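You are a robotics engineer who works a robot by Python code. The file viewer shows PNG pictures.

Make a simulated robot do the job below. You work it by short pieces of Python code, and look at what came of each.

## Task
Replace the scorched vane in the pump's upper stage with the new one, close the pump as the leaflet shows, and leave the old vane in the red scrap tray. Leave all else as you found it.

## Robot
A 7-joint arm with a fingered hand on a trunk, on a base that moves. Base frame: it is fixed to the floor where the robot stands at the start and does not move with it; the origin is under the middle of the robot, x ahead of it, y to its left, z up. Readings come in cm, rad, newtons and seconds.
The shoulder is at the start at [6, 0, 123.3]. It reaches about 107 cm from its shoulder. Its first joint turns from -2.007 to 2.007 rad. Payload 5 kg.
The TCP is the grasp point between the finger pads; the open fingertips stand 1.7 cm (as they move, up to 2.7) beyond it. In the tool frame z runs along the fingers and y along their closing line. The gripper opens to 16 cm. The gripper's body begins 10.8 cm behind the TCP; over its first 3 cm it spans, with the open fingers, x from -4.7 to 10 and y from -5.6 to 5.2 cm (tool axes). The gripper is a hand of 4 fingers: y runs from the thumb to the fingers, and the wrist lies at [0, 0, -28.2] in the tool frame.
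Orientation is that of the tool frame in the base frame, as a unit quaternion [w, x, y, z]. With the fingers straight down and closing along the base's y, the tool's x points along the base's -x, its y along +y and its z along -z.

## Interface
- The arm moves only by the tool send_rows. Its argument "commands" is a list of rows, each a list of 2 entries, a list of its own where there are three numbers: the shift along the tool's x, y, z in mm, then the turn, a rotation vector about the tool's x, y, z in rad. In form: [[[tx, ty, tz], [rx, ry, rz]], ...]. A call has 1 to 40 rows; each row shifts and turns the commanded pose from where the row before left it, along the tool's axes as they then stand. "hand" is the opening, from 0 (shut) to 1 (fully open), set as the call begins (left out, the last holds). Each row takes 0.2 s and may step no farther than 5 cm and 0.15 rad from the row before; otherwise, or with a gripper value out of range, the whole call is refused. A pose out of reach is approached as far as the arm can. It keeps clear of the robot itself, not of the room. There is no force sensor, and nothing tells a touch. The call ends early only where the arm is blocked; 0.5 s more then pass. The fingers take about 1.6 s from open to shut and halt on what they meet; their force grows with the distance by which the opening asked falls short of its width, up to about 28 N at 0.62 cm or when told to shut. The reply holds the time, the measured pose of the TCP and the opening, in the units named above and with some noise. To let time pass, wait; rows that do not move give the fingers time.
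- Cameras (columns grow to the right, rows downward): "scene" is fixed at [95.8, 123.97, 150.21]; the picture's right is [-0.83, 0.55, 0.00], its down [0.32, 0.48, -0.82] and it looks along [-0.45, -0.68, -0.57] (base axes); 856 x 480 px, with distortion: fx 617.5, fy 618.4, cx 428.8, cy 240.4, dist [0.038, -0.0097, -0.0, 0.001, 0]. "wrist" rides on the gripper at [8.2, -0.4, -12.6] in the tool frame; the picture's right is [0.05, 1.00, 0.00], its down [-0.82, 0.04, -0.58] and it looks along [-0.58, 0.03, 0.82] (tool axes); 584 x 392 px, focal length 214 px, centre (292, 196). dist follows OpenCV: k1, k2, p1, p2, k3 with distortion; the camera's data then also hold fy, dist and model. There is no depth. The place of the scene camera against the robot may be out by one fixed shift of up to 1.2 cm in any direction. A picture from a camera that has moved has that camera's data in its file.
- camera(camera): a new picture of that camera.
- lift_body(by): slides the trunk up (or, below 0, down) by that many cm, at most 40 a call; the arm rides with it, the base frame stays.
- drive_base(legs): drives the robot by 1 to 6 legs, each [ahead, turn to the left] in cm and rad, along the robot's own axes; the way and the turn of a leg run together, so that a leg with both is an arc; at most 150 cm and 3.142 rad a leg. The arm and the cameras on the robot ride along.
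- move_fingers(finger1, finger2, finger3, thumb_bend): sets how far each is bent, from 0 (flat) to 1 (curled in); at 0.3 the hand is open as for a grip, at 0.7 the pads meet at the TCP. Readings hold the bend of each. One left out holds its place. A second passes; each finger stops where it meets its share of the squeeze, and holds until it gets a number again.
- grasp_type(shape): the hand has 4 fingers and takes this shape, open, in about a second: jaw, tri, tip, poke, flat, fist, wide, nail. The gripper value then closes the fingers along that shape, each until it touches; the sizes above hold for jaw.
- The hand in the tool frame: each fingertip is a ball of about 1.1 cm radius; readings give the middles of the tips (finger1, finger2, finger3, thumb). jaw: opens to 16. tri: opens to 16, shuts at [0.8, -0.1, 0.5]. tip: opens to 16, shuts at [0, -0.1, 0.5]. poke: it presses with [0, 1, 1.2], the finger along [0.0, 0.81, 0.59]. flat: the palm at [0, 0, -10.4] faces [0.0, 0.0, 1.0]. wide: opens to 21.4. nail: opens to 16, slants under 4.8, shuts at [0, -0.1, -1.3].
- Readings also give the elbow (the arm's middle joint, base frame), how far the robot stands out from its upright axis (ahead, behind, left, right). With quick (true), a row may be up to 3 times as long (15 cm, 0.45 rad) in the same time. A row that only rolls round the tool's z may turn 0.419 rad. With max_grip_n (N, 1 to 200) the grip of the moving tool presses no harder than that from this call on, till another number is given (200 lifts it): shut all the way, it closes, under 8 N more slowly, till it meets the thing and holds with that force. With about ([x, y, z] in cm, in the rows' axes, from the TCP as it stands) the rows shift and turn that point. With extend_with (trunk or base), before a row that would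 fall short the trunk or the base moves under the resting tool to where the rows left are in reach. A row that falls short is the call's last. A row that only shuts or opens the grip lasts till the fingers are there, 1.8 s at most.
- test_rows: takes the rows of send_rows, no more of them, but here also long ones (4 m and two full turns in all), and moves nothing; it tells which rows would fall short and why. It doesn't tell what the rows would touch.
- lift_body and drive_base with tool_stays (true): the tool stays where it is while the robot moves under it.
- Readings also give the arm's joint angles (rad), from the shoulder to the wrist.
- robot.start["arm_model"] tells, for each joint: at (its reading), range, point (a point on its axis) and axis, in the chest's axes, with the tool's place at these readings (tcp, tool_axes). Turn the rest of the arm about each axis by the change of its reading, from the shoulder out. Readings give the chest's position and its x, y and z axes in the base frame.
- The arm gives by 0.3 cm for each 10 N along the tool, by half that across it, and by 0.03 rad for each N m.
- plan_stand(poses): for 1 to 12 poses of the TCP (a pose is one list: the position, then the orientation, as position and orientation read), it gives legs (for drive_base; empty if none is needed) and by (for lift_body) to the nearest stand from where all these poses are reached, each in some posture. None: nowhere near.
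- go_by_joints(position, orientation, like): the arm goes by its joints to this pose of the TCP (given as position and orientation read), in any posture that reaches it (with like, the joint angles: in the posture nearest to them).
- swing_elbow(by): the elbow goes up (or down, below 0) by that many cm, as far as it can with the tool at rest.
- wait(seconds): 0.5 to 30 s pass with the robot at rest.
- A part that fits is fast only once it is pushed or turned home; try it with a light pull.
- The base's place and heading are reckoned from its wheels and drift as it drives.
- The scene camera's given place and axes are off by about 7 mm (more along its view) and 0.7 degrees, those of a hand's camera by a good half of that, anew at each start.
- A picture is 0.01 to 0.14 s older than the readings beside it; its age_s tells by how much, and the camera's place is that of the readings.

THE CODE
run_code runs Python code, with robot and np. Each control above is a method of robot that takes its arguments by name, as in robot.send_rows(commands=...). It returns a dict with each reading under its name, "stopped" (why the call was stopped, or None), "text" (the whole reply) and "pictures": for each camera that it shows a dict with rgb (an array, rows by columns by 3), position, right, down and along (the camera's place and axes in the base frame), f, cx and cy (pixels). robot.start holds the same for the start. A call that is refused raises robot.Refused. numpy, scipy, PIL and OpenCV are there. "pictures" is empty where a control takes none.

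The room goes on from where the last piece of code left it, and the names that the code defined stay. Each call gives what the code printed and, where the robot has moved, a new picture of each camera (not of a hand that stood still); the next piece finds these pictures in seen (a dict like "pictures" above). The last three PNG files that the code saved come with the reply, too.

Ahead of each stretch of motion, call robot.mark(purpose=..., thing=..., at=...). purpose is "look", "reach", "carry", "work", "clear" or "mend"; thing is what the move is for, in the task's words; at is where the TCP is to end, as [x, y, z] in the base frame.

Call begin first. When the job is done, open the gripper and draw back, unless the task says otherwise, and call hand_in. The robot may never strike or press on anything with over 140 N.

Request:
begin()

```text
The code runs in /workdir/runs/start0.
t: 0.0
position: [53.23, -0.26, 112.76]
orientation: [0.0, 0.0, 1.0, -0.001]
gripper_width: 16.0
shape: jaw
bend: [0.3, 0.3, 0.3, 0.3]
fingertips: [[2.98, 9.02, 0.73], [0.02, 9.0, 0.77], [-3.02, 8.99, 0.73], [0.04, -9.18, 0.37]]
joint angles: [-0.531, 0.272, -0.613, 1.95, -0.122, 1.143, -2.053]
elbow: [18.98, 4.88, 159.7]
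trunk travel left (down, up): [-84.2, 14.8]
robot x, y, heading: [-0.18, -0.1, 0.004]
stands out: [59.4, 30.2, 34.5, 34.5]
chest position: [-0.03, -0.06, 123.25]
chest axes: [[1.0, 0.0, 0.0], [0.0, 1.0, -0.0001], [0.0, 0.0001, 1.0]]
at 0 s; pictures: scene, wrist
```

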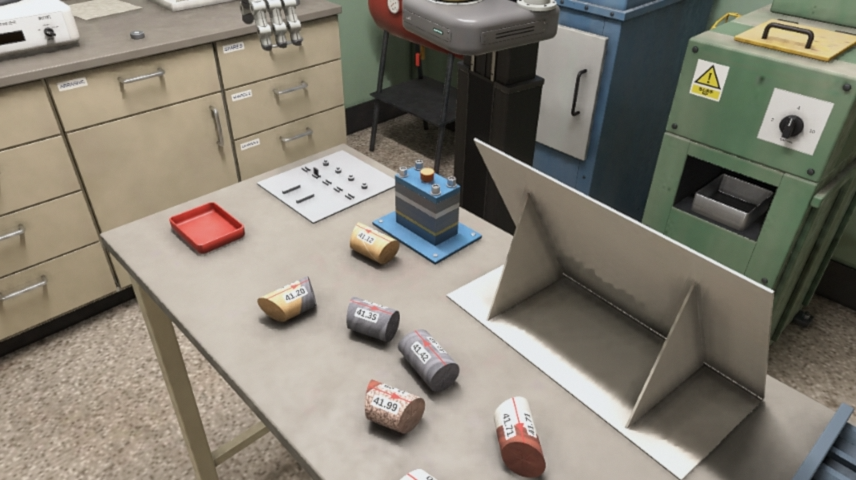

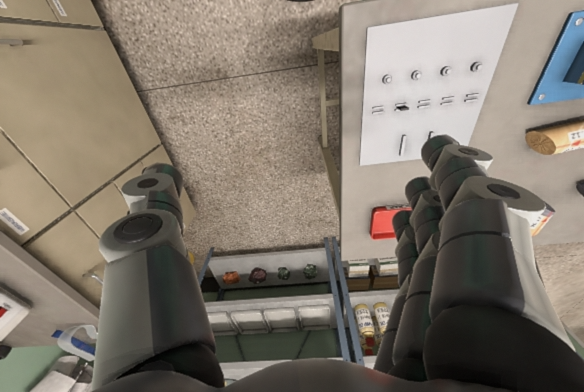

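```python
from PIL import Image
import cv2, json
s=robot.start
print(s.keys())
print(s['arm_model'])
for k,p in s['pictures'].items():
    print(k,{a:b for a,b in p.items() if a!='rgb'})
sc=s['pictures']['scene']['rgb']; wr=s['pictures']['wrist']['rgb']
def crop(img,x0,y0,x1,y1,k,name):
    c=img[y0:y1,x0:x1]
    c=cv2.resize(c,None,fx=k,fy=k,interpolation=cv2.INTER_CUBIC)
    Image.fromarray(c).save(name)
crop(sc,240,130,500,290,5,'a.png')
crop(wr,330,0,584,250,4,'b.png')
```

```text
dict_keys(['stopped', 'text', 't', 'position', 'orientation', 'gripper_width', 'shape', 'bend', 'fingertips', 'joint angles', 'elbow', 'trunk travel left (down, up)', 'robot x, y, heading', 'stands out', 'chest position', 'chest axes', 'pictures', 'arm_model'])
{'at': [-0.53041, 0.27297, -0.61226, 1.95023, -0.12182, 1.14284, -2.05303], 'range': [[-1.95477, 1.95477], [-0.31416, 2.70526], [-2.56563, 2.56563], [0.03491, 2.56563], [-2.86234, 2.86234], [-2.86234, 2.86234], [-3.00197, 3.00197]], 'point': [[5.99, -0.01, -9.99], [5.99, -0.01, 0.01], [8.69, 1.57, 11.18], [18.83, 4.88, 36.39], [31.36, 3.47, 32.54], [53.15, -0.29, 17.53], [53.15, -0.29, 10.53]], 'axis': [[0.0, 0.0001, -1.0], [-0.5059, 0.8626, 0.0], [0.2325, 0.1363, 0.963], [0.0635, 0.9859, -0.1548], [0.8153, -0.1407, -0.5616], [0.4018, 0.7675, -0.4995], [-0.0001, 0.001, -1.0]], 'slides': [False, False, False, False, False, False, False], 'tcp': [53.15, -0.27, -10.65], 'tool_axes': [[-1.0, 0.0004, 0.0001], [0.0004, 1.0, 0.001], [-0.0001, 0.001, -1.0]]}
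scene {'position': array([ 95.8 , 123.97, 150.21]), 'right': array([-0.8332,  0.553 ,  0.    ]), 'down': array([ 0.3167,  0.4771, -0.8198]), 'along': array([-0.4534, -0.683 , -0.5726]), 'f': 617.5, 'cx': 428.8, 'cy': 240.4, 'fy': 618.4, 'dist': array([ 0.038 , -0.0097, -0.    ,  0.001 ,  0.    ]), 'model': 'radial', 'age_s': 0.037}
wrist {'position': array([ 44.94,  -0.79, 125.17]), 'right': array([-0.0529,  0.9986, -0.    ]), 'down': array([0.8148, 0.0431, 0.5781]), 'along': array([ 0.5773,  0.0306, -0.816 ]), 'f': 214.2, 'cx': 292.0, 'cy': 196.0, 'age_s': 0.032}
at 0 s; pictures: a.png, b.png
```

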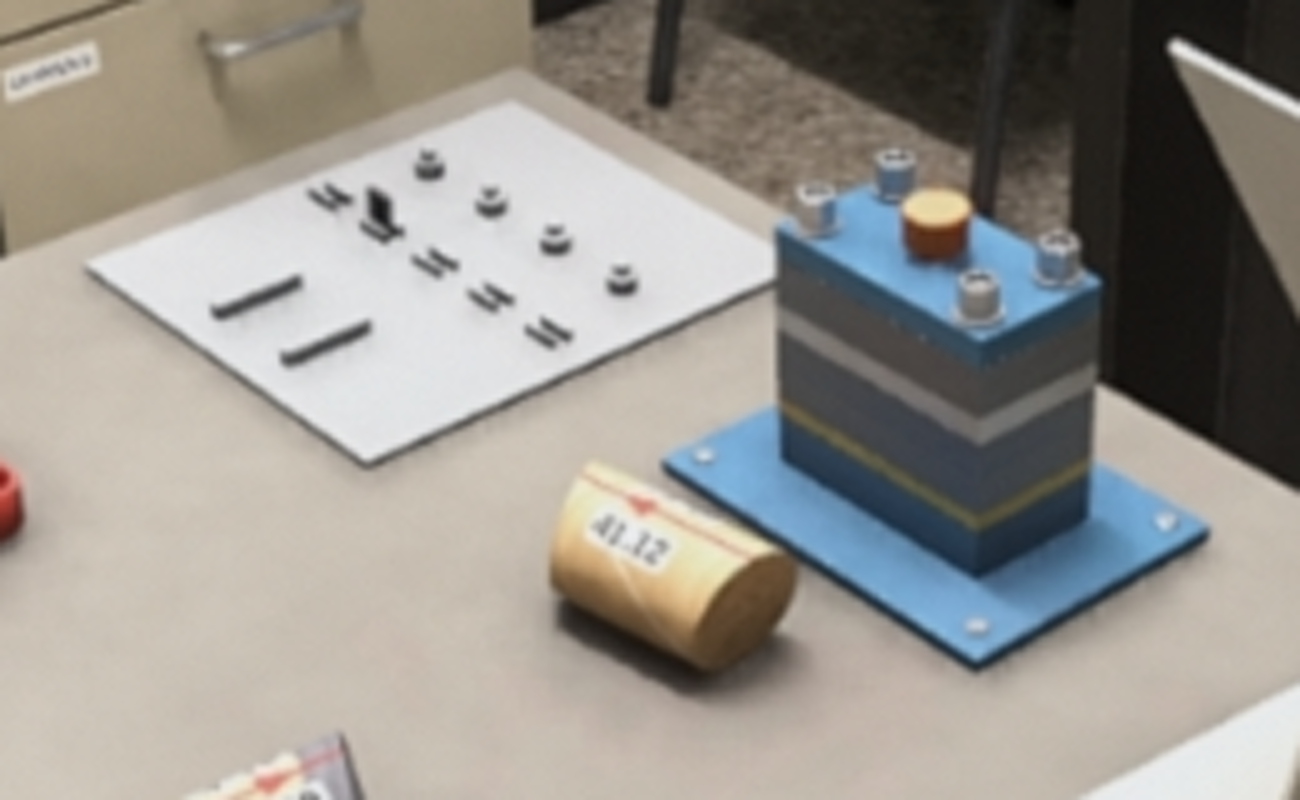

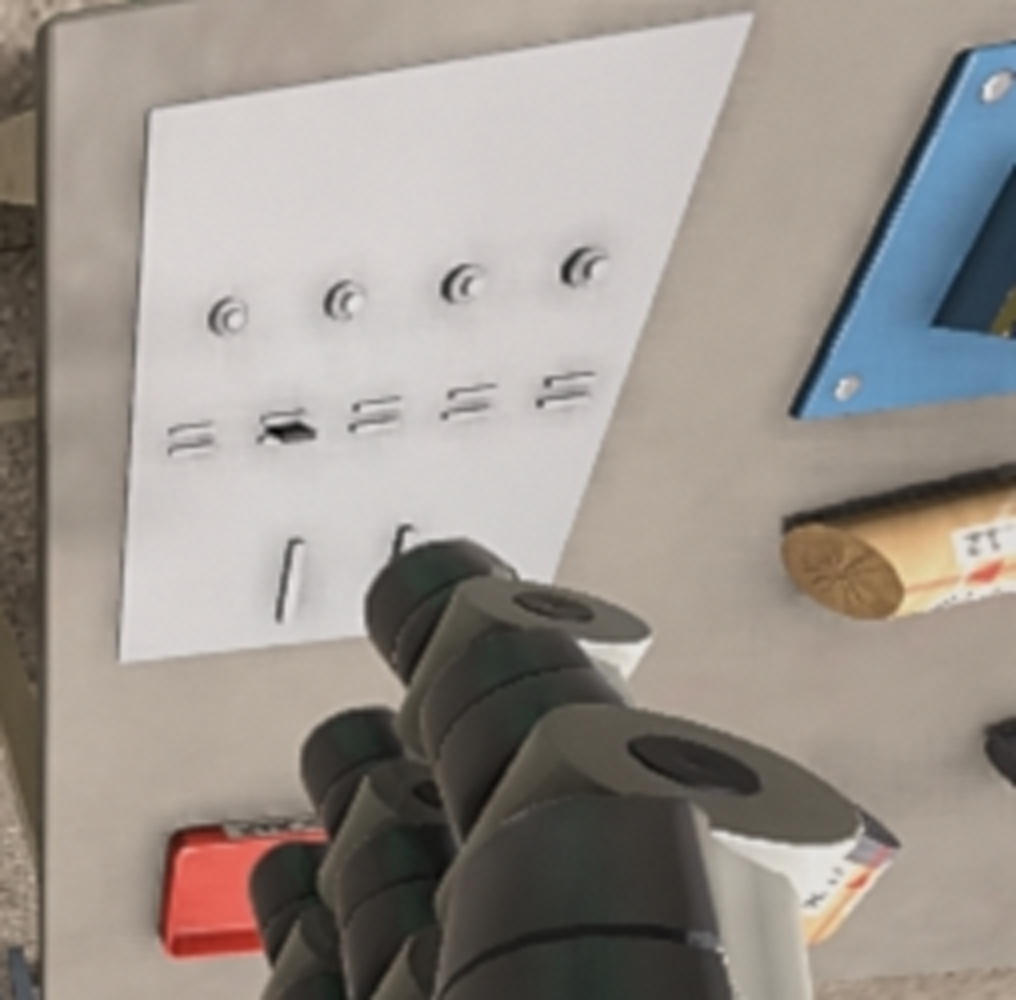

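```python
from scipy.spatial.transform import Rotation as Rot
def ray(p,u,v):
    fx=p['f']; fy=p.get('fy',fx)
    if 'dist' in p and p['dist'] is not None:
        K=np.array([[fx,0,p['cx']],[0,fy,p['cy']],[0,0,1]])
        xy=cv2.undistortPoints(np.array([[[u,v]]],float),K,np.array(p['dist'],float))[0,0]
    else: xy=[(u-p['cx'])/fx,(v-p['cy'])/fy]
    d=np.array(p['along'])+xy[0]*np.array(p['right'])+xy[1]*np.array(p['down'])
    return np.array(p['position'],float),d/np.linalg.norm(d)
def onz(p,u,v,z):
    o,d=ray(p,u,v); return o+d*(z-o[2])/d[2]
def tri(obs):
    A=np.zeros((3,3));b=np.zeros(3);rs=[]
    for p,u,v in obs:
        o,d=ray(p,u,v);M=np.eye(3)-np.outer(d,d);A+=M;b+=M@o;rs.append((o,M))
    x=np.linalg.solve(A,b)
    return x,[round(float(np.linalg.norm(M@(x-o))),2) for o,M in rs]
def proj(p,X):
    X=np.array(X,float)-p['position']
    x=X@p['right']/(X@p['along']);y=X@p['down']/(X@p['along'])
    if 'dist' in p and p['dist'] is not None:
        k1,k2,p1,p2,k3=p['dist'];r2=x*x+y*y;f=1+k1*r2+k2*r2*r2+k3*r2**3
        x,y=x*f+2*p1*x*y+p2*(r2+2*x*x),y*f+p1*(r2+2*y*y)+2*p2*x*y
    return np.array([p['cx']+p['f']*x,p['cy']+p.get('fy',p['f'])*y])
np.set_printoptions(precision=3,suppress=True,linewidth=160)
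S0=s['pictures']['scene'];W0=s['pictures']['wrist']
def a(u,v): return (S0,240+(u+.5)/5-.5,130+(v+.5)/5-.5)
def b(u,v): return (W0,330+(u+.5)/4-.5,(v+.5)/4-.5)
for n,x,y in [('mat near right',a(513,100),b(150,110)),('mat far right',a(86,265),b(120,661)),('peg1',a(429,160),b(232,317)),('peg4',a(622,275),b(593,267)),('base corner',a(664,460),b(797,415)),('base bolt',a(704,456),b(847,386)),('vane top',a(378,193),b(305,432))]:
    print(n,tri([x,y]))
```

```text
mat near right (array([42.681,  9.332, 87.754]), [0.22, 0.22])
mat far right (array([63.798, 13.243, 87.648]), [0.42, 0.42])
peg1 (array([48.75 , 13.771, 88.451]), [0.33, 0.33])
peg4 (array([46.45 , 26.608, 88.288]), [0.33, 0.33])
base corner (array([51.141, 38.409, 87.548]), [0.37, 0.37])
base bolt (array([49.949, 39.35 , 87.825]), [0.38, 0.38])
vane top (array([52.54 , 17.381, 89.605]), [0.45, 0.45])
at 0 s; pictures: none, as the robot has not moved
```

```python
zt=87.4
for n,u,v in [('table near right',344,143),('table far right',101,234),('table far edge',320,478),('table near edge',510,233),('table near2',835,420),('stand base A',447,295),('stand base B',683,478),('stand base C',764,401),('tray',205,237),('core1',374,252),('core2',287,312),('core3',373,328)]:
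    print(n,onz(S0,u,v,zt))
for n,x in [('mat c3',a(368,464)),('pl1',a(976,666)),('pl2',a(1209,530)),('body bottom1',a(980,574)),('bb2',a(781,460)),('bb3',a(1087,518))]:
    print(n,onz(*x,zt+0.3),onz(*x,zt+0.8))
for z in (96,97,98,99,100):
    print(z,[onz(*x,z) for x in (a(982,340),a(778,226),a(1100,279))])
for z in (105,110,115,120):
    print(z,onz(S0,475,139,z),onz(S0,772,291,z))
crop(sc,420,120,856,480,3,'a.png')
crop(sc,150,180,270,270,8,'b.png')
crop(sc,380,150,470,230,12,'c.png')
```

```text
table near right [40.74   5.911 87.4  ]
table far right [93.802 14.973 87.4  ]
table far edge [82.582 81.58  87.4  ]
table near edge [32.562 55.216 87.4  ]
table near2 [ 25.623 109.194  87.4  ]
stand base A [51.977 63.142 87.4  ]
stand base B [ 48.057 104.292  87.4  ]
stand base C [ 30.134 102.733  87.4  ]
tray [78.744 26.092 87.4  ]
core1 [55.899 46.723 87.4  ]
core2 [74.547 52.942 87.4  ]
core3 [65.397 63.277 87.4  ]
mat c3 [60.858 32.805 87.7  ] [61.137 33.534 88.2  ]
pl1 [49.094 55.435 87.7  ] [49.467 55.983 88.2  ]
pl2 [37.645 53.359 87.7  ] [38.11  53.924 88.2  ]
body bottom1 [45.986 51.084 87.7  ] [46.385 51.667 88.2  ]
bb2 [48.034 40.986 87.7  ] [48.416 41.65  88.2  ]
bb3 [40.831 50.331 87.7  ] [41.271 50.92  88.2  ]
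96 [array([44.832, 49.406, 96.   ]), array([46.504, 38.73 , 96.   ]), array([39.056, 48.267, 96.   ])]
97 [array([45.772, 50.781, 97.   ]), array([47.413, 40.302, 97.   ]), array([40.103, 49.664, 97.   ])]
98 [array([46.712, 52.157, 98.   ]), array([48.322, 41.875, 98.   ]), array([41.149, 51.06 , 98.   ])]
99 [array([47.652, 53.532, 99.   ]), array([49.232, 43.447, 99.   ]), array([42.196, 52.457, 99.   ])]
100 [array([ 48.593,  54.907, 100.   ]), array([ 50.141,  45.02 , 100.   ]), array([ 43.243,  53.853, 100.   ])]
105 [ 37.273  49.731 105.   ] [ 33.162  99.851 105.   ]
110 [ 43.746  57.942 110.   ] [ 40.089 102.518 110.   ]
115 [ 50.218  66.152 115.   ] [ 47.017 105.186 115.   ]
120 [ 56.691  74.363 120.   ] [ 53.944 107.853 120.   ]
at 0 s; pictures: a.png, b.png, c.png
```

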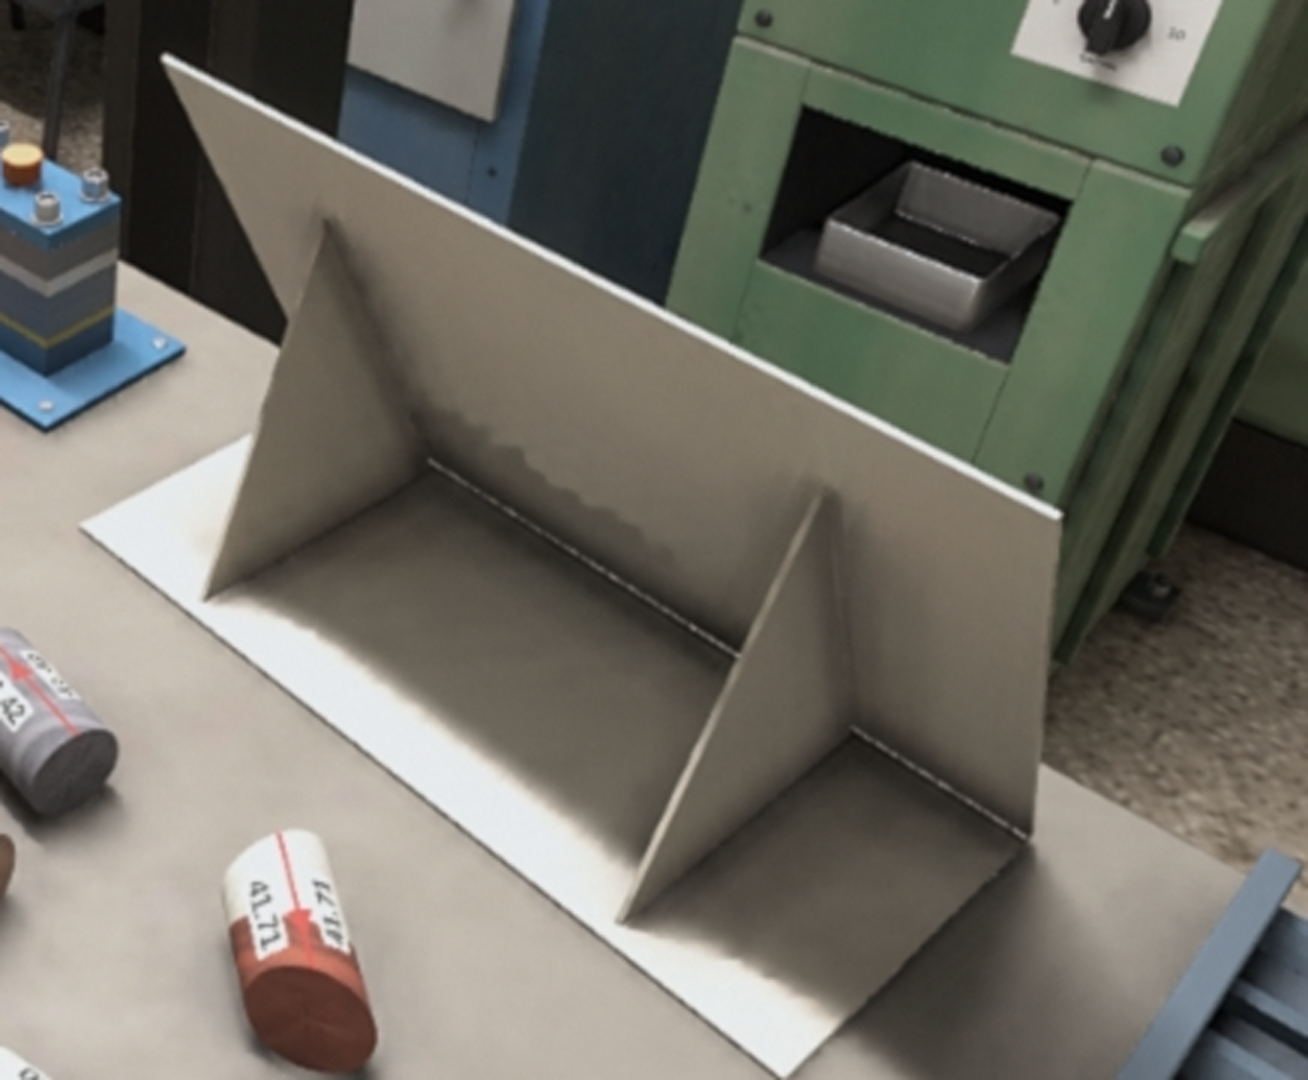

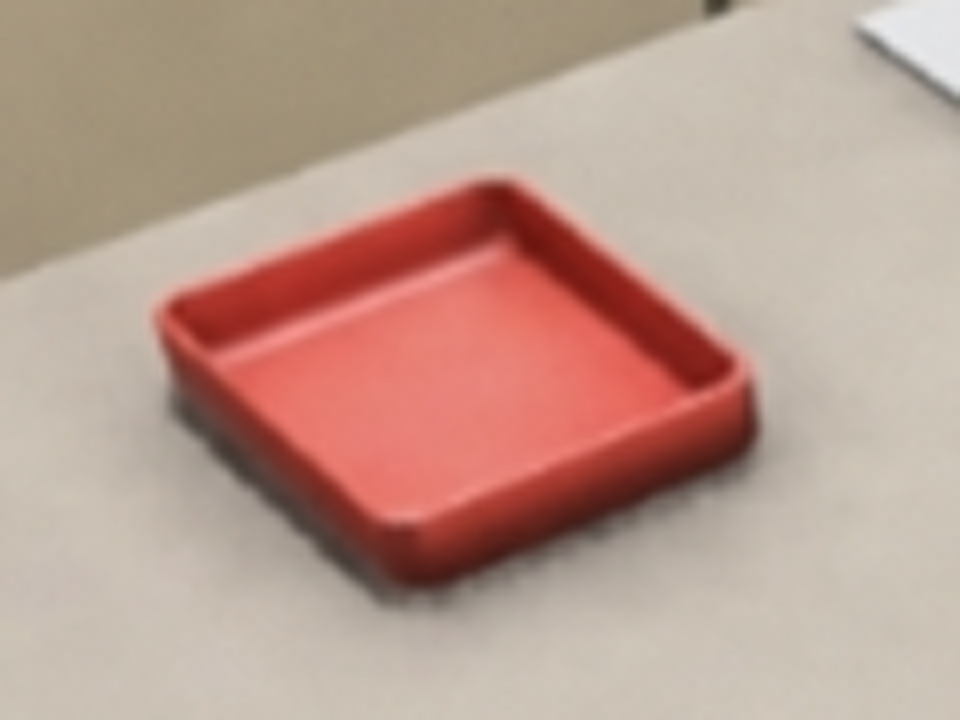

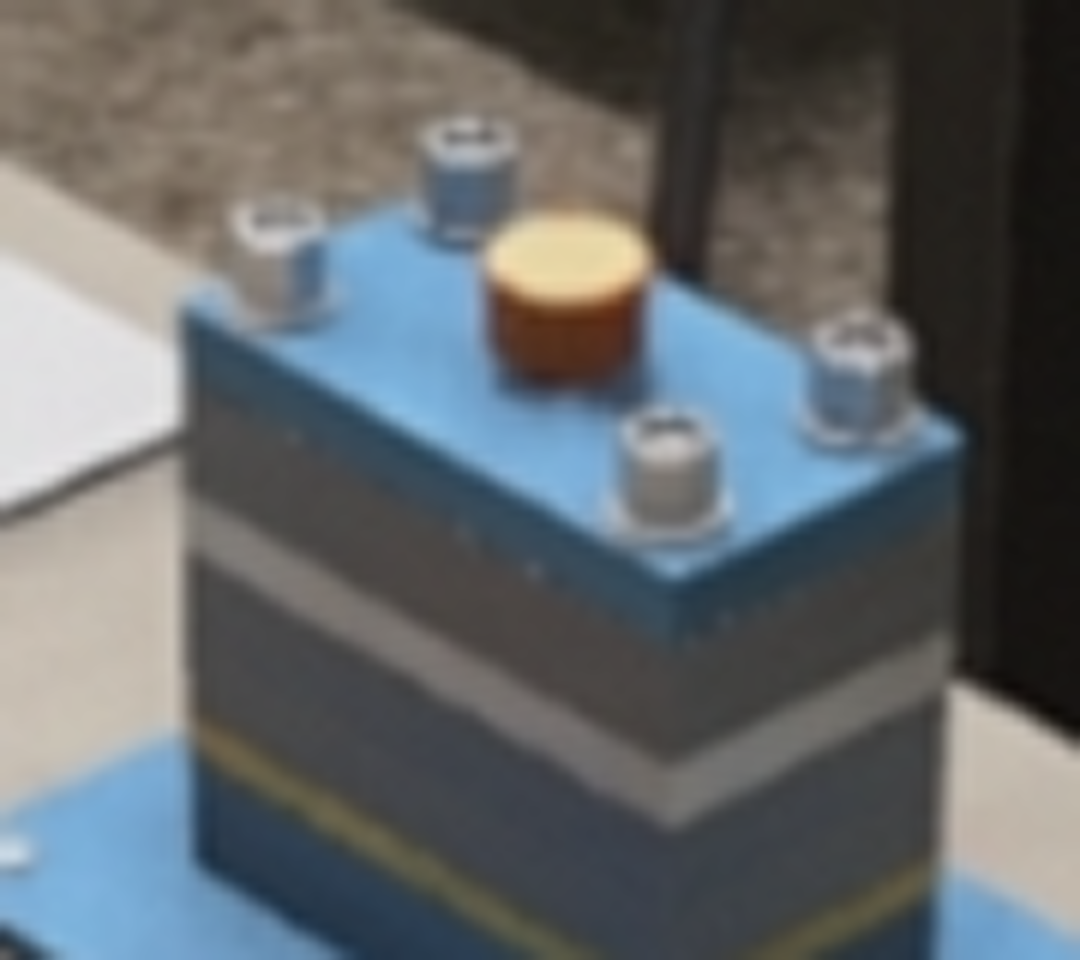

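```python
from scipy.interpolate import CubicSpline, PchipInterpolator
from scipy.spatial.transform import RotationSpline, Slerp
def q2R(q): return Rot.from_quat([q[1],q[2],q[3],q[0]]).as_matrix()
def R2q(R):
    q=Rot.from_matrix(R).as_quat(); return [q[3],q[0],q[1],q[2]]
Rdown=np.diag([-1.,1,-1])
def Rz(a): return Rot.from_rotvec([0,0,a]).as_matrix()
def Ry(a): return Rot.from_rotvec([0,a,0]).as_matrix()
def Rx(a): return Rot.from_rotvec([a,0,0]).as_matrix()
def RD(yaw,pitch=0,roll=0): return Rz(yaw)@Ry(-pitch)@Rx(roll)@Rdown   # pitch>0: fingers lean to +x (yawed)
class St: pass
G=St(); G.p=np.array([53.17,-0.29,112.68]); G.R=q2R(s['orientation']); G.last=s
def rows_from(poses,p=None,R=None):
    p=G.p if p is None else p; R=G.R if R is None else R; rows=[]
    for pn,Rn in poses:
        rows.append([[float(x) for x in R.T@(np.array(pn)-p)*10],[float(x) for x in Rot.from_matrix(R.T@Rn).as_rotvec()]])
        p=np.array(pn,float);R=Rn
    return rows
def path(wps,step=4.0,ang=0.13,ease=True,p0=None,R0=None):
    P=[G.p if p0 is None else p0]+[np.array(w[0],float) for w in wps]
    Rs=[G.R if R0 is None else R0]
    for w in wps: Rs.append(Rs[-1] if w[1] is None else w[1])
    d=[max(np.linalg.norm(P[i+1]-P[i])/step,Rot.from_matrix(Rs[i].T@Rs[i+1]).magnitude()/ang,1e-3) for i in range(len(wps))]
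    t=np.r_[0,np.cumsum(d)]
    cs=PchipInterpolator(t,np.array(P),axis=0); sl=Slerp(t,Rot.from_matrix(np.array(Rs)))
    n=max(1,int(np.ceil(t[-1])))
    while True:
        w=np.ones(n)
        if ease and n>=4: w[0]=0.55;w[-1]=0.4;w[-2]=0.8
        u=np.minimum(np.cumsum(w)/w.sum()*t[-1],t[-1])
        poses=[(cs(x),sl(x).as_matrix()) for x in u]
        r=rows_from(poses,P[0],Rs[0])
        if max(np.linalg.norm(x[0]) for x in r)<=min(49.5,step*12) and max(np.linalg.norm(x[1]) for x in r)<=min(0.149,ang*1.15): return poses
        n+=1
def show(r):
    print('t',r['t'],'pos',r['position'],'cmd',G.p,'w',r['gripper_width'],'stopped',r['stopped'],'q',r['joint angles'])
    print(' rot err',Rot.from_matrix(G.R.T@q2R(r['orientation'])).as_rotvec(),'tips',r['fingertips'],'chest',r['chest position'])
def send(poses,quiet=False,**kw):
    for i in range(0,len(poses),40):
        ch=poses[i:i+40]
        r=robot.send_rows(commands=rows_from(ch),**kw)
        G.p=np.array(ch[-1][0],float);G.R=ch[-1][1];G.last=r
        if r['stopped']:
            print(r['text']);raise RuntimeError('stopped')
    if not quiet: show(r)
    return r
def test(poses):
    r=robot.test_rows(commands=rows_from(poses[:40]));print(len(poses),r['text'])
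# camera in the tool frame
Rt0=q2R(s['orientation'])
camp=Rt0.T@(W0['position']-np.array(s['position'])); camR=Rt0.T@np.c_[W0['right'],W0['down'],W0['along']]
print(camp,camR)
nb=np.array([-0.872,-0.083,0.482]);ub=np.array([0.48,0.046,0.876]);rb=np.array([-0.095,0.9955,0]);Cb=np.array([38.95,82.8,100.2])
Rlook=Rot.from_matrix(np.c_[rb,ub,-nb]@camR.T).as_matrix()
plook=Cb+24.5*nb+6.0*ub+1.4*rb-Rlook@camp
print(plook,Rlook)
pl=path([((40,30,116),RD(0.1,0.15)),((30,60,114.5),RD(0.1,0.35)),(plook,Rlook)],step=4.4)
test(pl)
```

```text
[  8.29   -0.555 -12.409] [[ 0.053 -0.815 -0.577]
 [ 0.999  0.042  0.032]
 [-0.002 -0.578  0.816]]
[ 33.153  83.749 109.72 ] [[-0.9   -0.047  0.434]
 [-0.033  0.999  0.039]
 [-0.436  0.021 -0.9  ]]
21 would fall short: row 19, 20, 21 (row 19: the arm is stretched; short by 1.7 cm and 0.0 rad; no clear posture reaches the last pose from here; it does with the tool turned by [0.471, 0.017, 0.227] rad about the base axes; with extend_with the robot looks for a place from which the rows are in reach)
fingertips at the last pose, as now bent (base frame): [[30.3, 92.7, 108.2], [33.0, 92.8, 109.5], [35.7, 92.9, 110.8], [33.7, 74.6, 109.3]]
at 0 s; pictures: scene, wrist
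```

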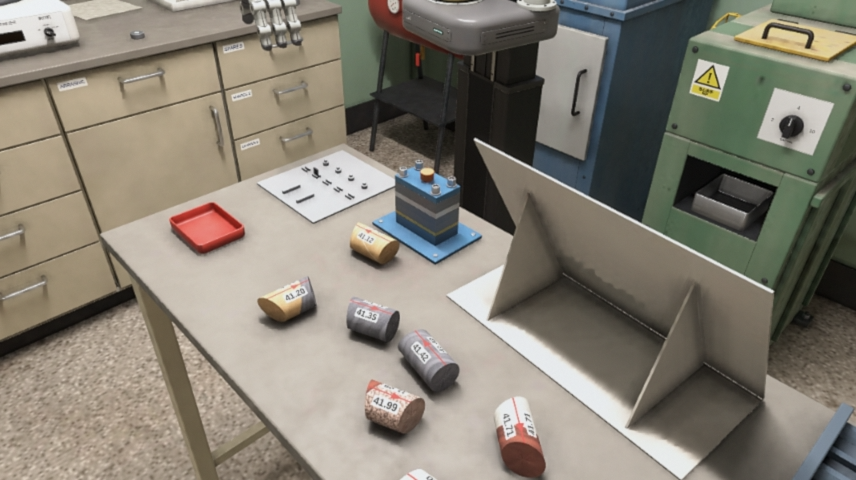

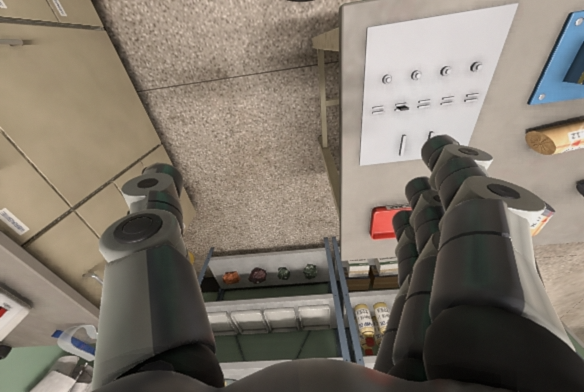

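```python
def camof(p,R):
    M=R@camR
    return dict(position=np.array(p)+R@camp,right=M[:,0],down=M[:,1],along=M[:,2],f=214.2,cx=292.,cy=196.)
corn=[Cb+sx*20.5*rb+sy*14.3*ub for sx,sy in [(-1,1),(1,1),(1,-1),(-1,-1),(0,1),(0,-1)]]
for lean,roll,dist,up,side in [(0.25,0.0,24.5,5,-1),(0.2,0.15,24.5,4,-2),(0.15,0.2,24,3,-3),(0.1,0.25,24,3,-4),(0.15,0.1,24,4,-4)]:
  for sg in (1,-1):
    Rl=Rot.from_rotvec(ub*lean).as_matrix()@Rot.from_rotvec(nb*roll*sg).as_matrix()@Rlook
    al=(Rl@camR)[:,2]
    pc=Cb+up*ub+side*rb-al*dist
    p=pc-Rl@camp; w=p-28.2*Rl[:,2]
    print(lean,roll*sg,p,np.linalg.norm(w-[6,0,123.3]).round(1),[proj(camof(p,Rl),c).round().tolist() for c in corn])
print([np.linalg.norm(x[0]-28.2*x[1][:,2]-[6,0,123.3]).round(1) for x in pl[-5:]])
```

```text
0.25 0.0 [ 33.363  78.973 108.716] 74.8 [[86.0, 297.0], [442.0, 263.0], [442.0, 57.0], [86.0, -14.0], [300.0, 276.0], [300.0, 29.0]]
0.25 -0.0 [ 33.363  78.973 108.716] 74.8 [[86.0, 297.0], [442.0, 263.0], [442.0, 57.0], [86.0, -14.0], [300.0, 276.0], [300.0, 29.0]]
0.2 0.15 [ 32.856  78.331 107.876] 77.1 [[92.0, 273.0], [442.0, 296.0], [473.0, 87.0], [136.0, -18.0], [295.0, 286.0], [332.0, 43.0]]
0.2 -0.15 [ 32.837  78.445 107.911] 72.9 [[123.0, 329.0], [465.0, 247.0], [433.0, 38.0], [79.0, 38.0], [322.0, 281.0], [285.0, 38.0]]
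0.15 0.2 [ 32.783  77.847 106.799] 78.3 [[100.0, 272.0], [452.0, 318.0], [496.0, 100.0], [157.0, -8.0], [298.0, 298.0], [348.0, 53.0]]
0.15 -0.2 [ 32.765  78.002 106.841] 72.5 [[145.0, 341.0], [487.0, 246.0], [443.0, 28.0], [88.0, 61.0], [337.0, 288.0], [287.0, 42.0]]
0.1 0.25 [ 32.79   77.275 106.825] 79.5 [[113.0, 262.0], [461.0, 334.0], [518.0, 109.0], [181.0, -4.0], [301.0, 301.0], [363.0, 57.0]]
0.1 -0.25 [ 32.776  77.47  106.873] 72.2 [[166.0, 340.0], [506.0, 236.0], [449.0, 11.0], [99.0, 74.0], [350.0, 283.0], [288.0, 40.0]]
0.15 0.1 [ 33.35   76.937 107.68 ] 76.2 [[120.0, 282.0], [471.0, 294.0], [493.0, 74.0], [149.0, -1.0], [317.0, 289.0], [342.0, 41.0]]
0.15 -0.1 [ 33.341  77.015 107.701] 73.3 [[141.0, 314.0], [487.0, 257.0], [465.0, 36.0], [112.0, 31.0], [335.0, 282.0], [310.0, 34.0]]
[np.float64(71.7), np.float64(75.7), np.float64(79.7), np.float64(83.1), np.float64(84.8)]
at 0 s; pictures: none, as the robot has not moved
```

```python
lean,roll,dist,up,side=0.13,-0.12,24.5,5.0,-1.2
Rl=Rot.from_rotvec(ub*lean).as_matrix()@Rot.from_rotvec(nb*roll).as_matrix()@Rlook
pc=Cb+up*ub+side*rb-(Rl@camR)[:,2]*dist; p=pc-Rl@camp
print(p,np.linalg.norm(p-28.2*Rl[:,2]-[6,0,123.3]),[proj(camof(p,Rl),c).round().tolist() for c in corn])
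pl=path([((39,28,115),RD(0.15,0.2,0.05)),((31,55,113),RD(0.2,0.35,0.12)),(p,Rl)],step=4.4)
r=robot.test_rows(commands=rows_from(pl));print(r['text'])
if 'fall short:' not in r['text']:
    robot.mark(purpose='look',thing='leaflet',at=[float(x) for x in p])
    robot.grasp_type(shape='wide')
    send(pl)
    L=robot.camera(camera='wrist')['pictures']['wrist']
    crop(L['rgb'],60,0,520,330,3,'a.png')
```

```text
[ 33.092  79.927 108.83 ] 76.3310336966322 [[118.0, 308.0], [468.0, 248.0], [441.0, 26.0], [85.0, 32.0], [312.0, 275.0], [282.0, 28.0]]
every row is in reach
fingertips at the last pose, as now bent (base frame): [[29.7, 88.9, 108.9], [32.4, 88.9, 110.1], [35.2, 89.0, 111.4], [34.1, 71.1, 106.9]]
t 5.5 pos [33.35, 79.69, 109.02] cmd [ 33.092  79.927 108.83 ] w 21.24 stopped None q [-1.398, 1.094, -0.126, 0.665, -0.634, 1.283, -0.536]
 rot err [0.    0.004 0.004] tips [[2.99, 11.91, -1.26], [-0.02, 11.89, -1.19], [-3.0, 11.87, -1.18], [0.05, -12.02, -1.56]] chest [-0.04, -0.05, 123.21]
at 6 s; pictures: scene, wrist, a.png
```

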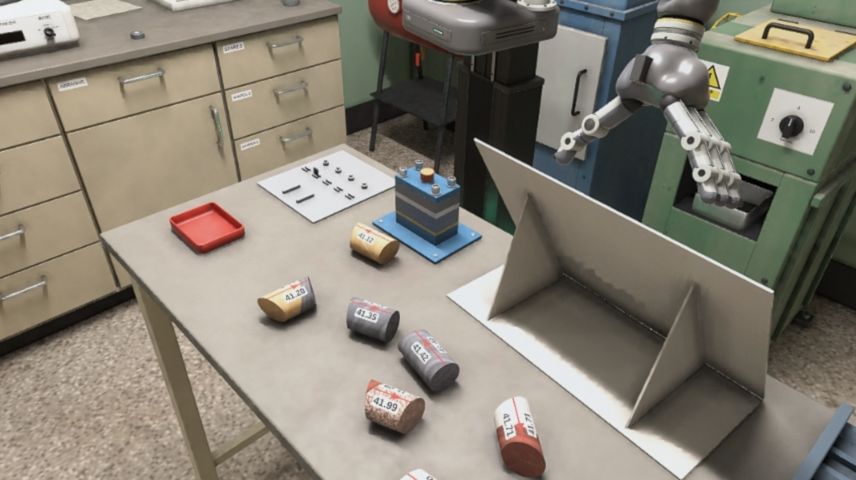

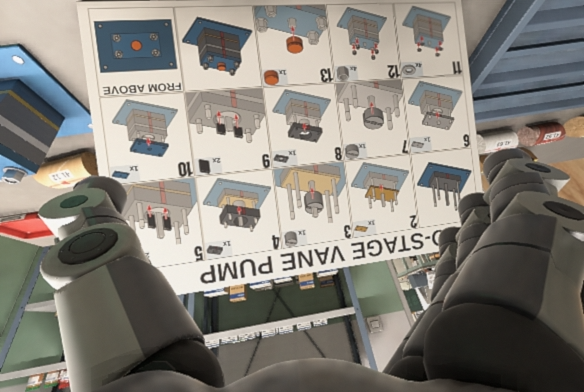

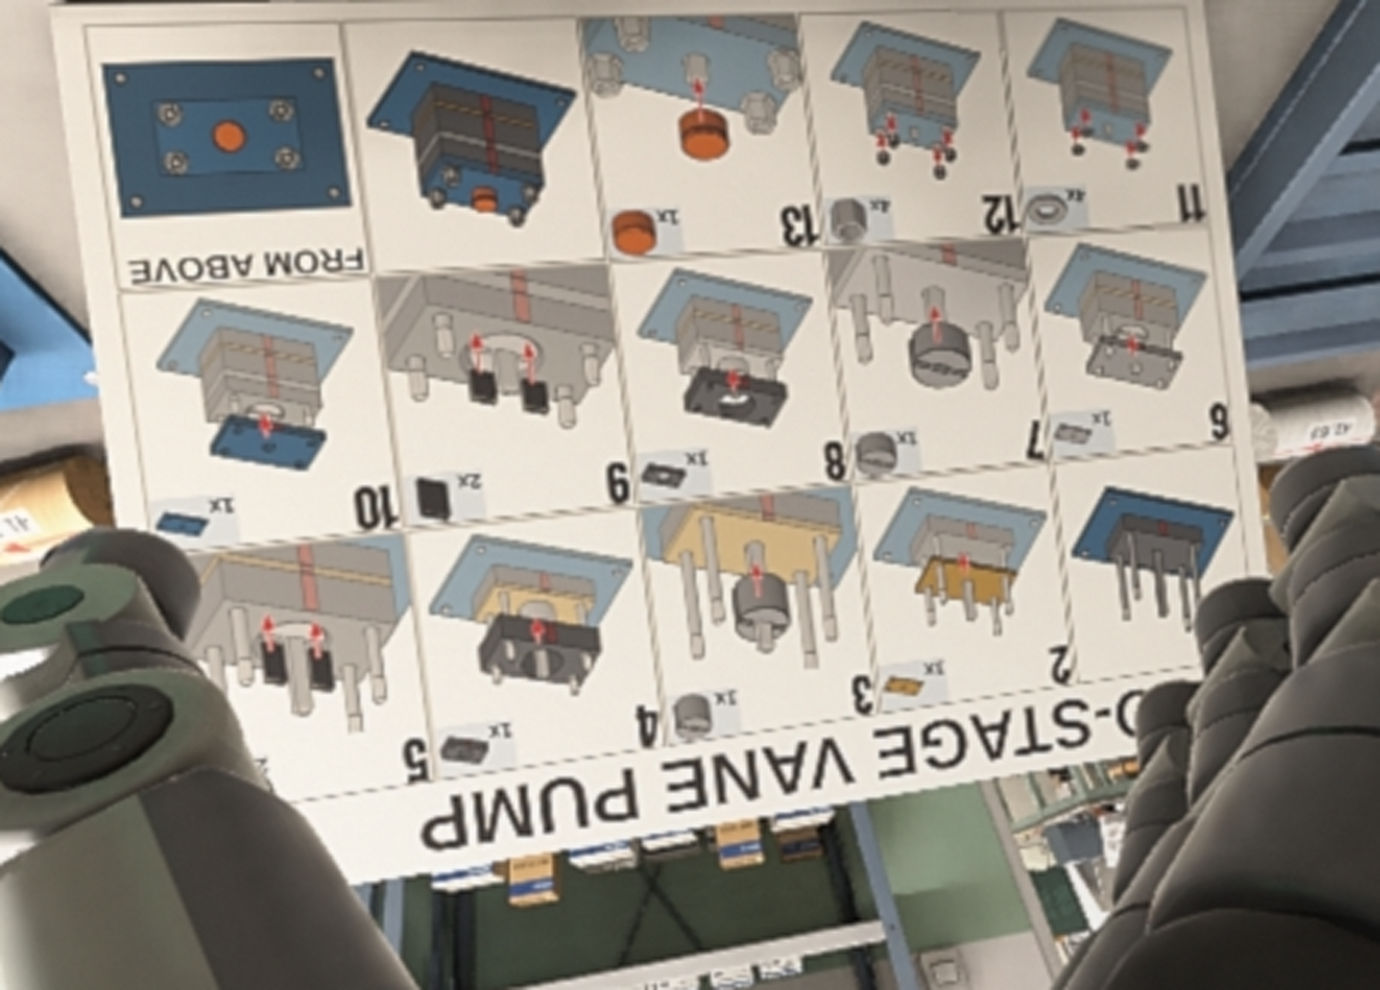

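```python
def grab(cam='wrist',n=8):
    ps=[robot.camera(camera=cam)['pictures'][cam] for i in range(n)]
    p=dict(ps[-1]); p['rgb']=np.mean([x['rgb'].astype(np.float32) for x in ps],0).round().astype(np.uint8)
    p['rgbf']=np.mean([x['rgb'].astype(np.float32) for x in ps],0)
    for k in ('position','right','down','along'): p[k]=np.mean([x[k] for x in ps],0)
    p['all']=ps
    return p
L=grab('wrist',10)
print([x['position'] for x in L['all']], np.abs(L['all'][0]['rgb'].astype(int)-L['all'][1]['rgb']).mean())
im=np.ascontiguousarray(L['rgb'][::-1,::-1])
def sharp(c,sig,a=1.0): return np.clip(c.astype(np.float32)*(1+a)-a*cv2.GaussianBlur(c.astype(np.float32),(0,0),sig),0,255).astype(np.uint8)
def crop(img,x0,y0,x1,y1,k,name,sh=0):
    c=img[y0:y1,x0:x1]
    c=cv2.resize(c,None,fx=k,fy=k,interpolation=cv2.INTER_CUBIC)
    if sh: c=sharp(c,k*1.0,sh)
    Image.fromarray(np.clip(c,0,255).astype(np.uint8)).save(name)
crop(im,110,225,320,392,6,'a.png',1)
crop(im,300,200,510,392,6,'b.png',1)
crop(im,100,120,480,245,4,'c.png',1)
```

```text
[array([ 20.98,  76.52, 116.73]), array([ 20.98,  76.52, 116.73]), array([ 20.98,  76.52, 116.73]), array([ 20.98,  76.52, 116.73]), array([ 20.98,  76.52, 116.73]), array([ 20.98,  76.52, 116.73]), array([ 20.98,  76.52, 116.73]), array([ 20.98,  76.52, 116.73]), array([ 20.98,  76.52, 116.73]), array([ 20.98,  76.52, 116.73])] 1.653016086571615
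at 6 s; pictures: a.png, b.png, c.png
```

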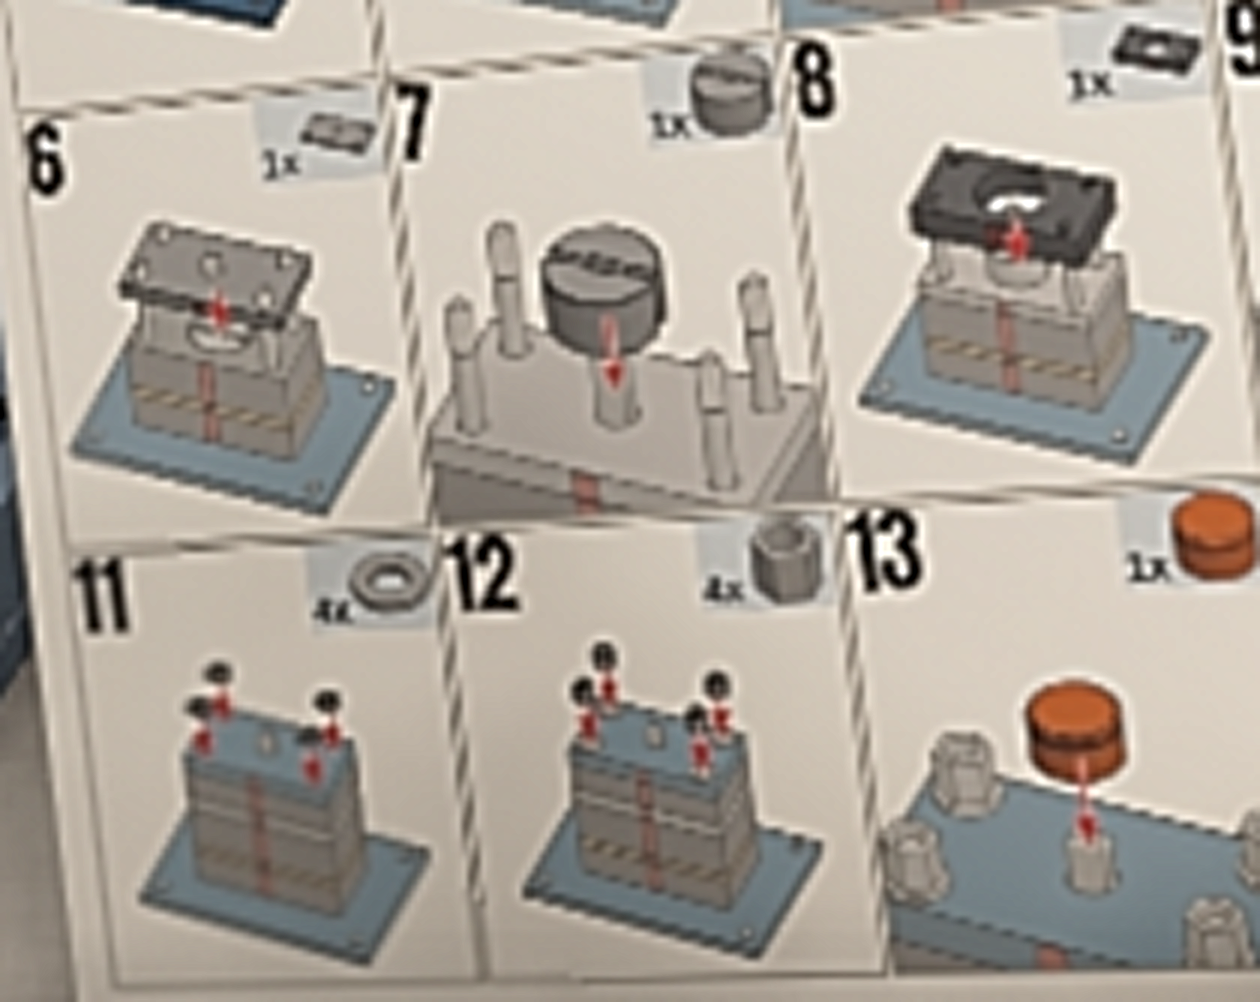

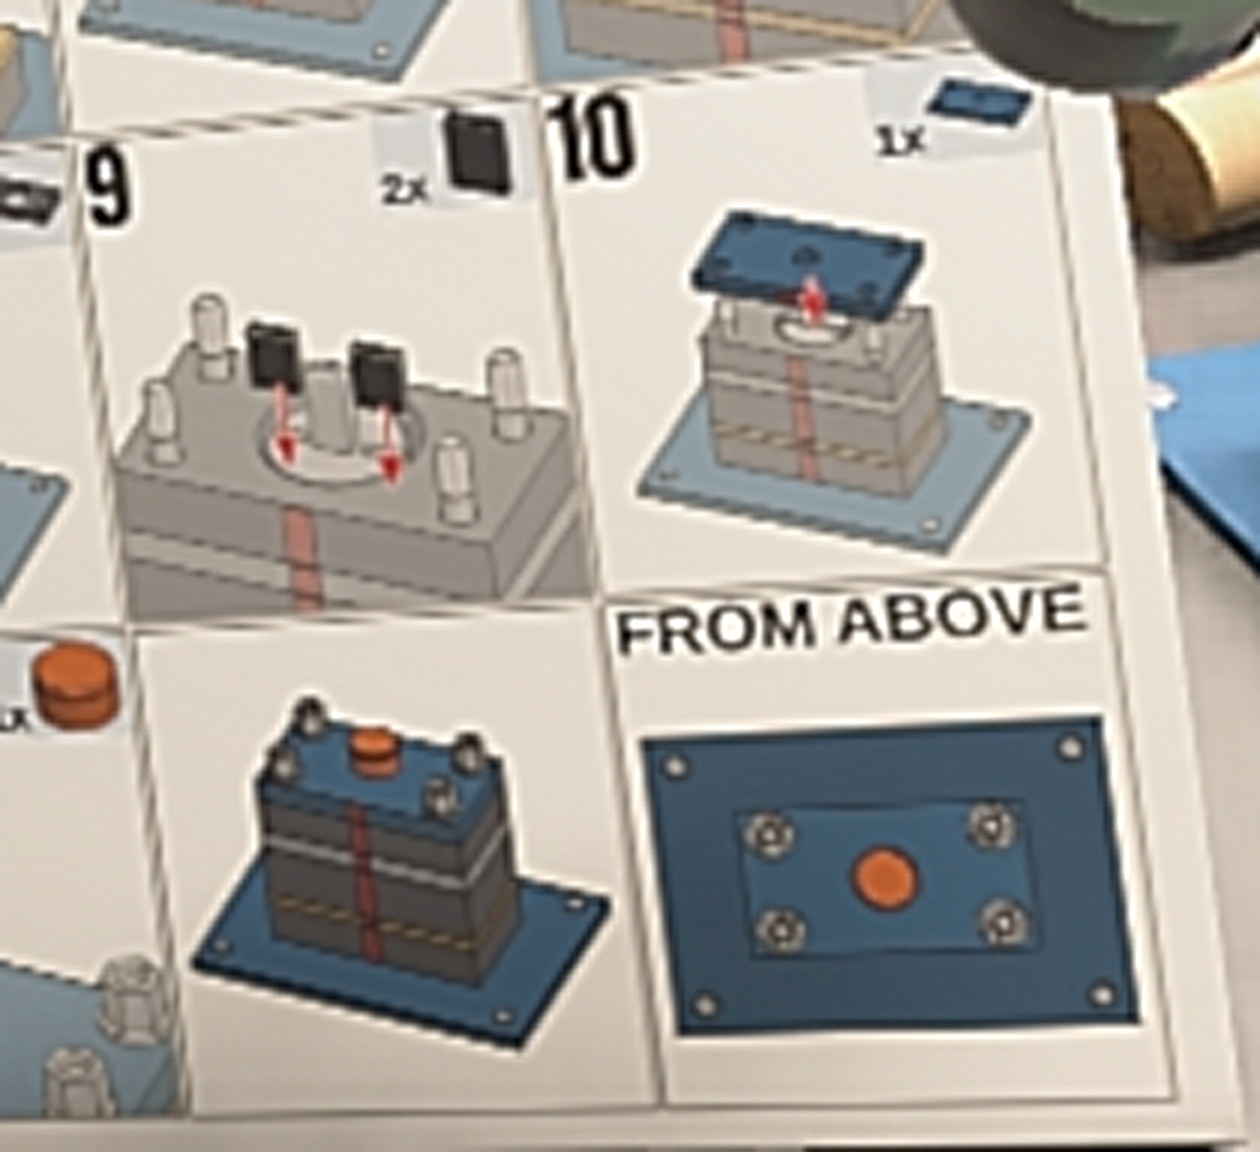

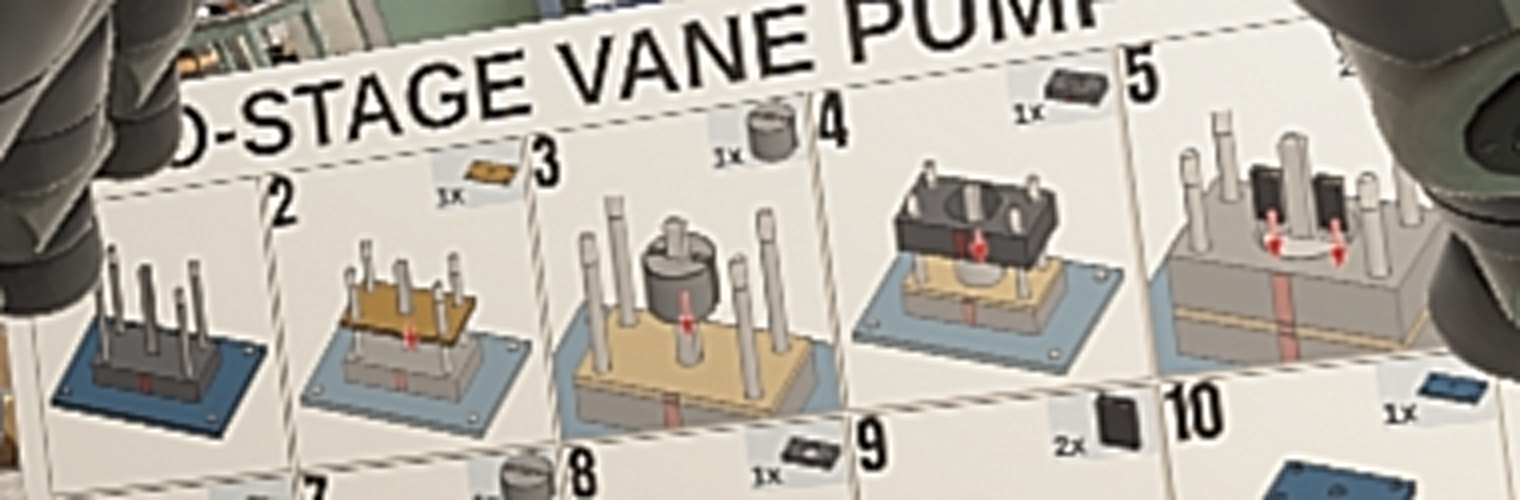

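```python
LOG=[]
def snap(name,n=6):
    p=grab('wrist',n); p['cp']=G.p.copy(); p['cR']=G.R.copy(); p['r']=G.last; p['name']=name
    V[name]=p; return p
V={}
L['cp']=G.p.copy();L['cR']=G.R.copy();L['r']=G.last;V['L']=L
YT=0.17
robot.mark(purpose='reach',thing='orange cap',at=[44.3,46.0,99.0])
r=robot.grasp_type(shape='tip');print(r['text'])
pl=path([((29,60,111),RD(0.2,0.3,0.08)),((36,45,108.5),RD(YT,0.12))],step=4.2)
send(pl)
p=snap('in1')
crop(p['rgb'],150,0,450,260,4,'a.png',0.5)
```

```text
t: 6.4
position: [33.34, 79.74, 109.05]
orientation: [0.21, -0.027, 0.972, 0.103]
gripper_width: 15.89
shape: tip
bend: [0.03, 0.3, 0.01, 0.26]
fingertips: [[3.04, 12.29, -1.42], [-0.01, 9.13, 0.61], [-2.96, 12.61, -1.55], [-0.04, -9.42, 0.36]]
joint angles: [-1.398, 1.094, -0.126, 0.665, -0.634, 1.283, -0.536]
elbow: [12.45, 35.67, 137.48]
trunk travel left (down, up): [-84.2, 14.8]
robot x, y, heading: [-0.18, -0.1, 0.004]
stands out: [36.1, 30.2, 93.2, 34.5]
chest position: [-0.04, -0.02, 123.21]
chest axes: [[1.0, 0.0, 0.0], [0.0, 1.0, -0.0004], [0.0, 0.0004, 1.0]]
t 8.8 pos [36.01, 45.03, 108.62] cmd [ 36.   45.  108.5] w 15.88 stopped None q [-1.066, 0.386, -0.047, 1.848, -0.347, 0.963, -0.915]
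 rot err [-0.008  0.001  0.   ] tips [[2.97, 12.4, -1.51], [-0.06, 9.0, 0.65], [-2.96, 12.61, -1.55], [-0.1, -9.17, 0.39]] chest [-0.01, -0.07, 123.22]
at 9 s; pictures: scene, wrist, a.png
```

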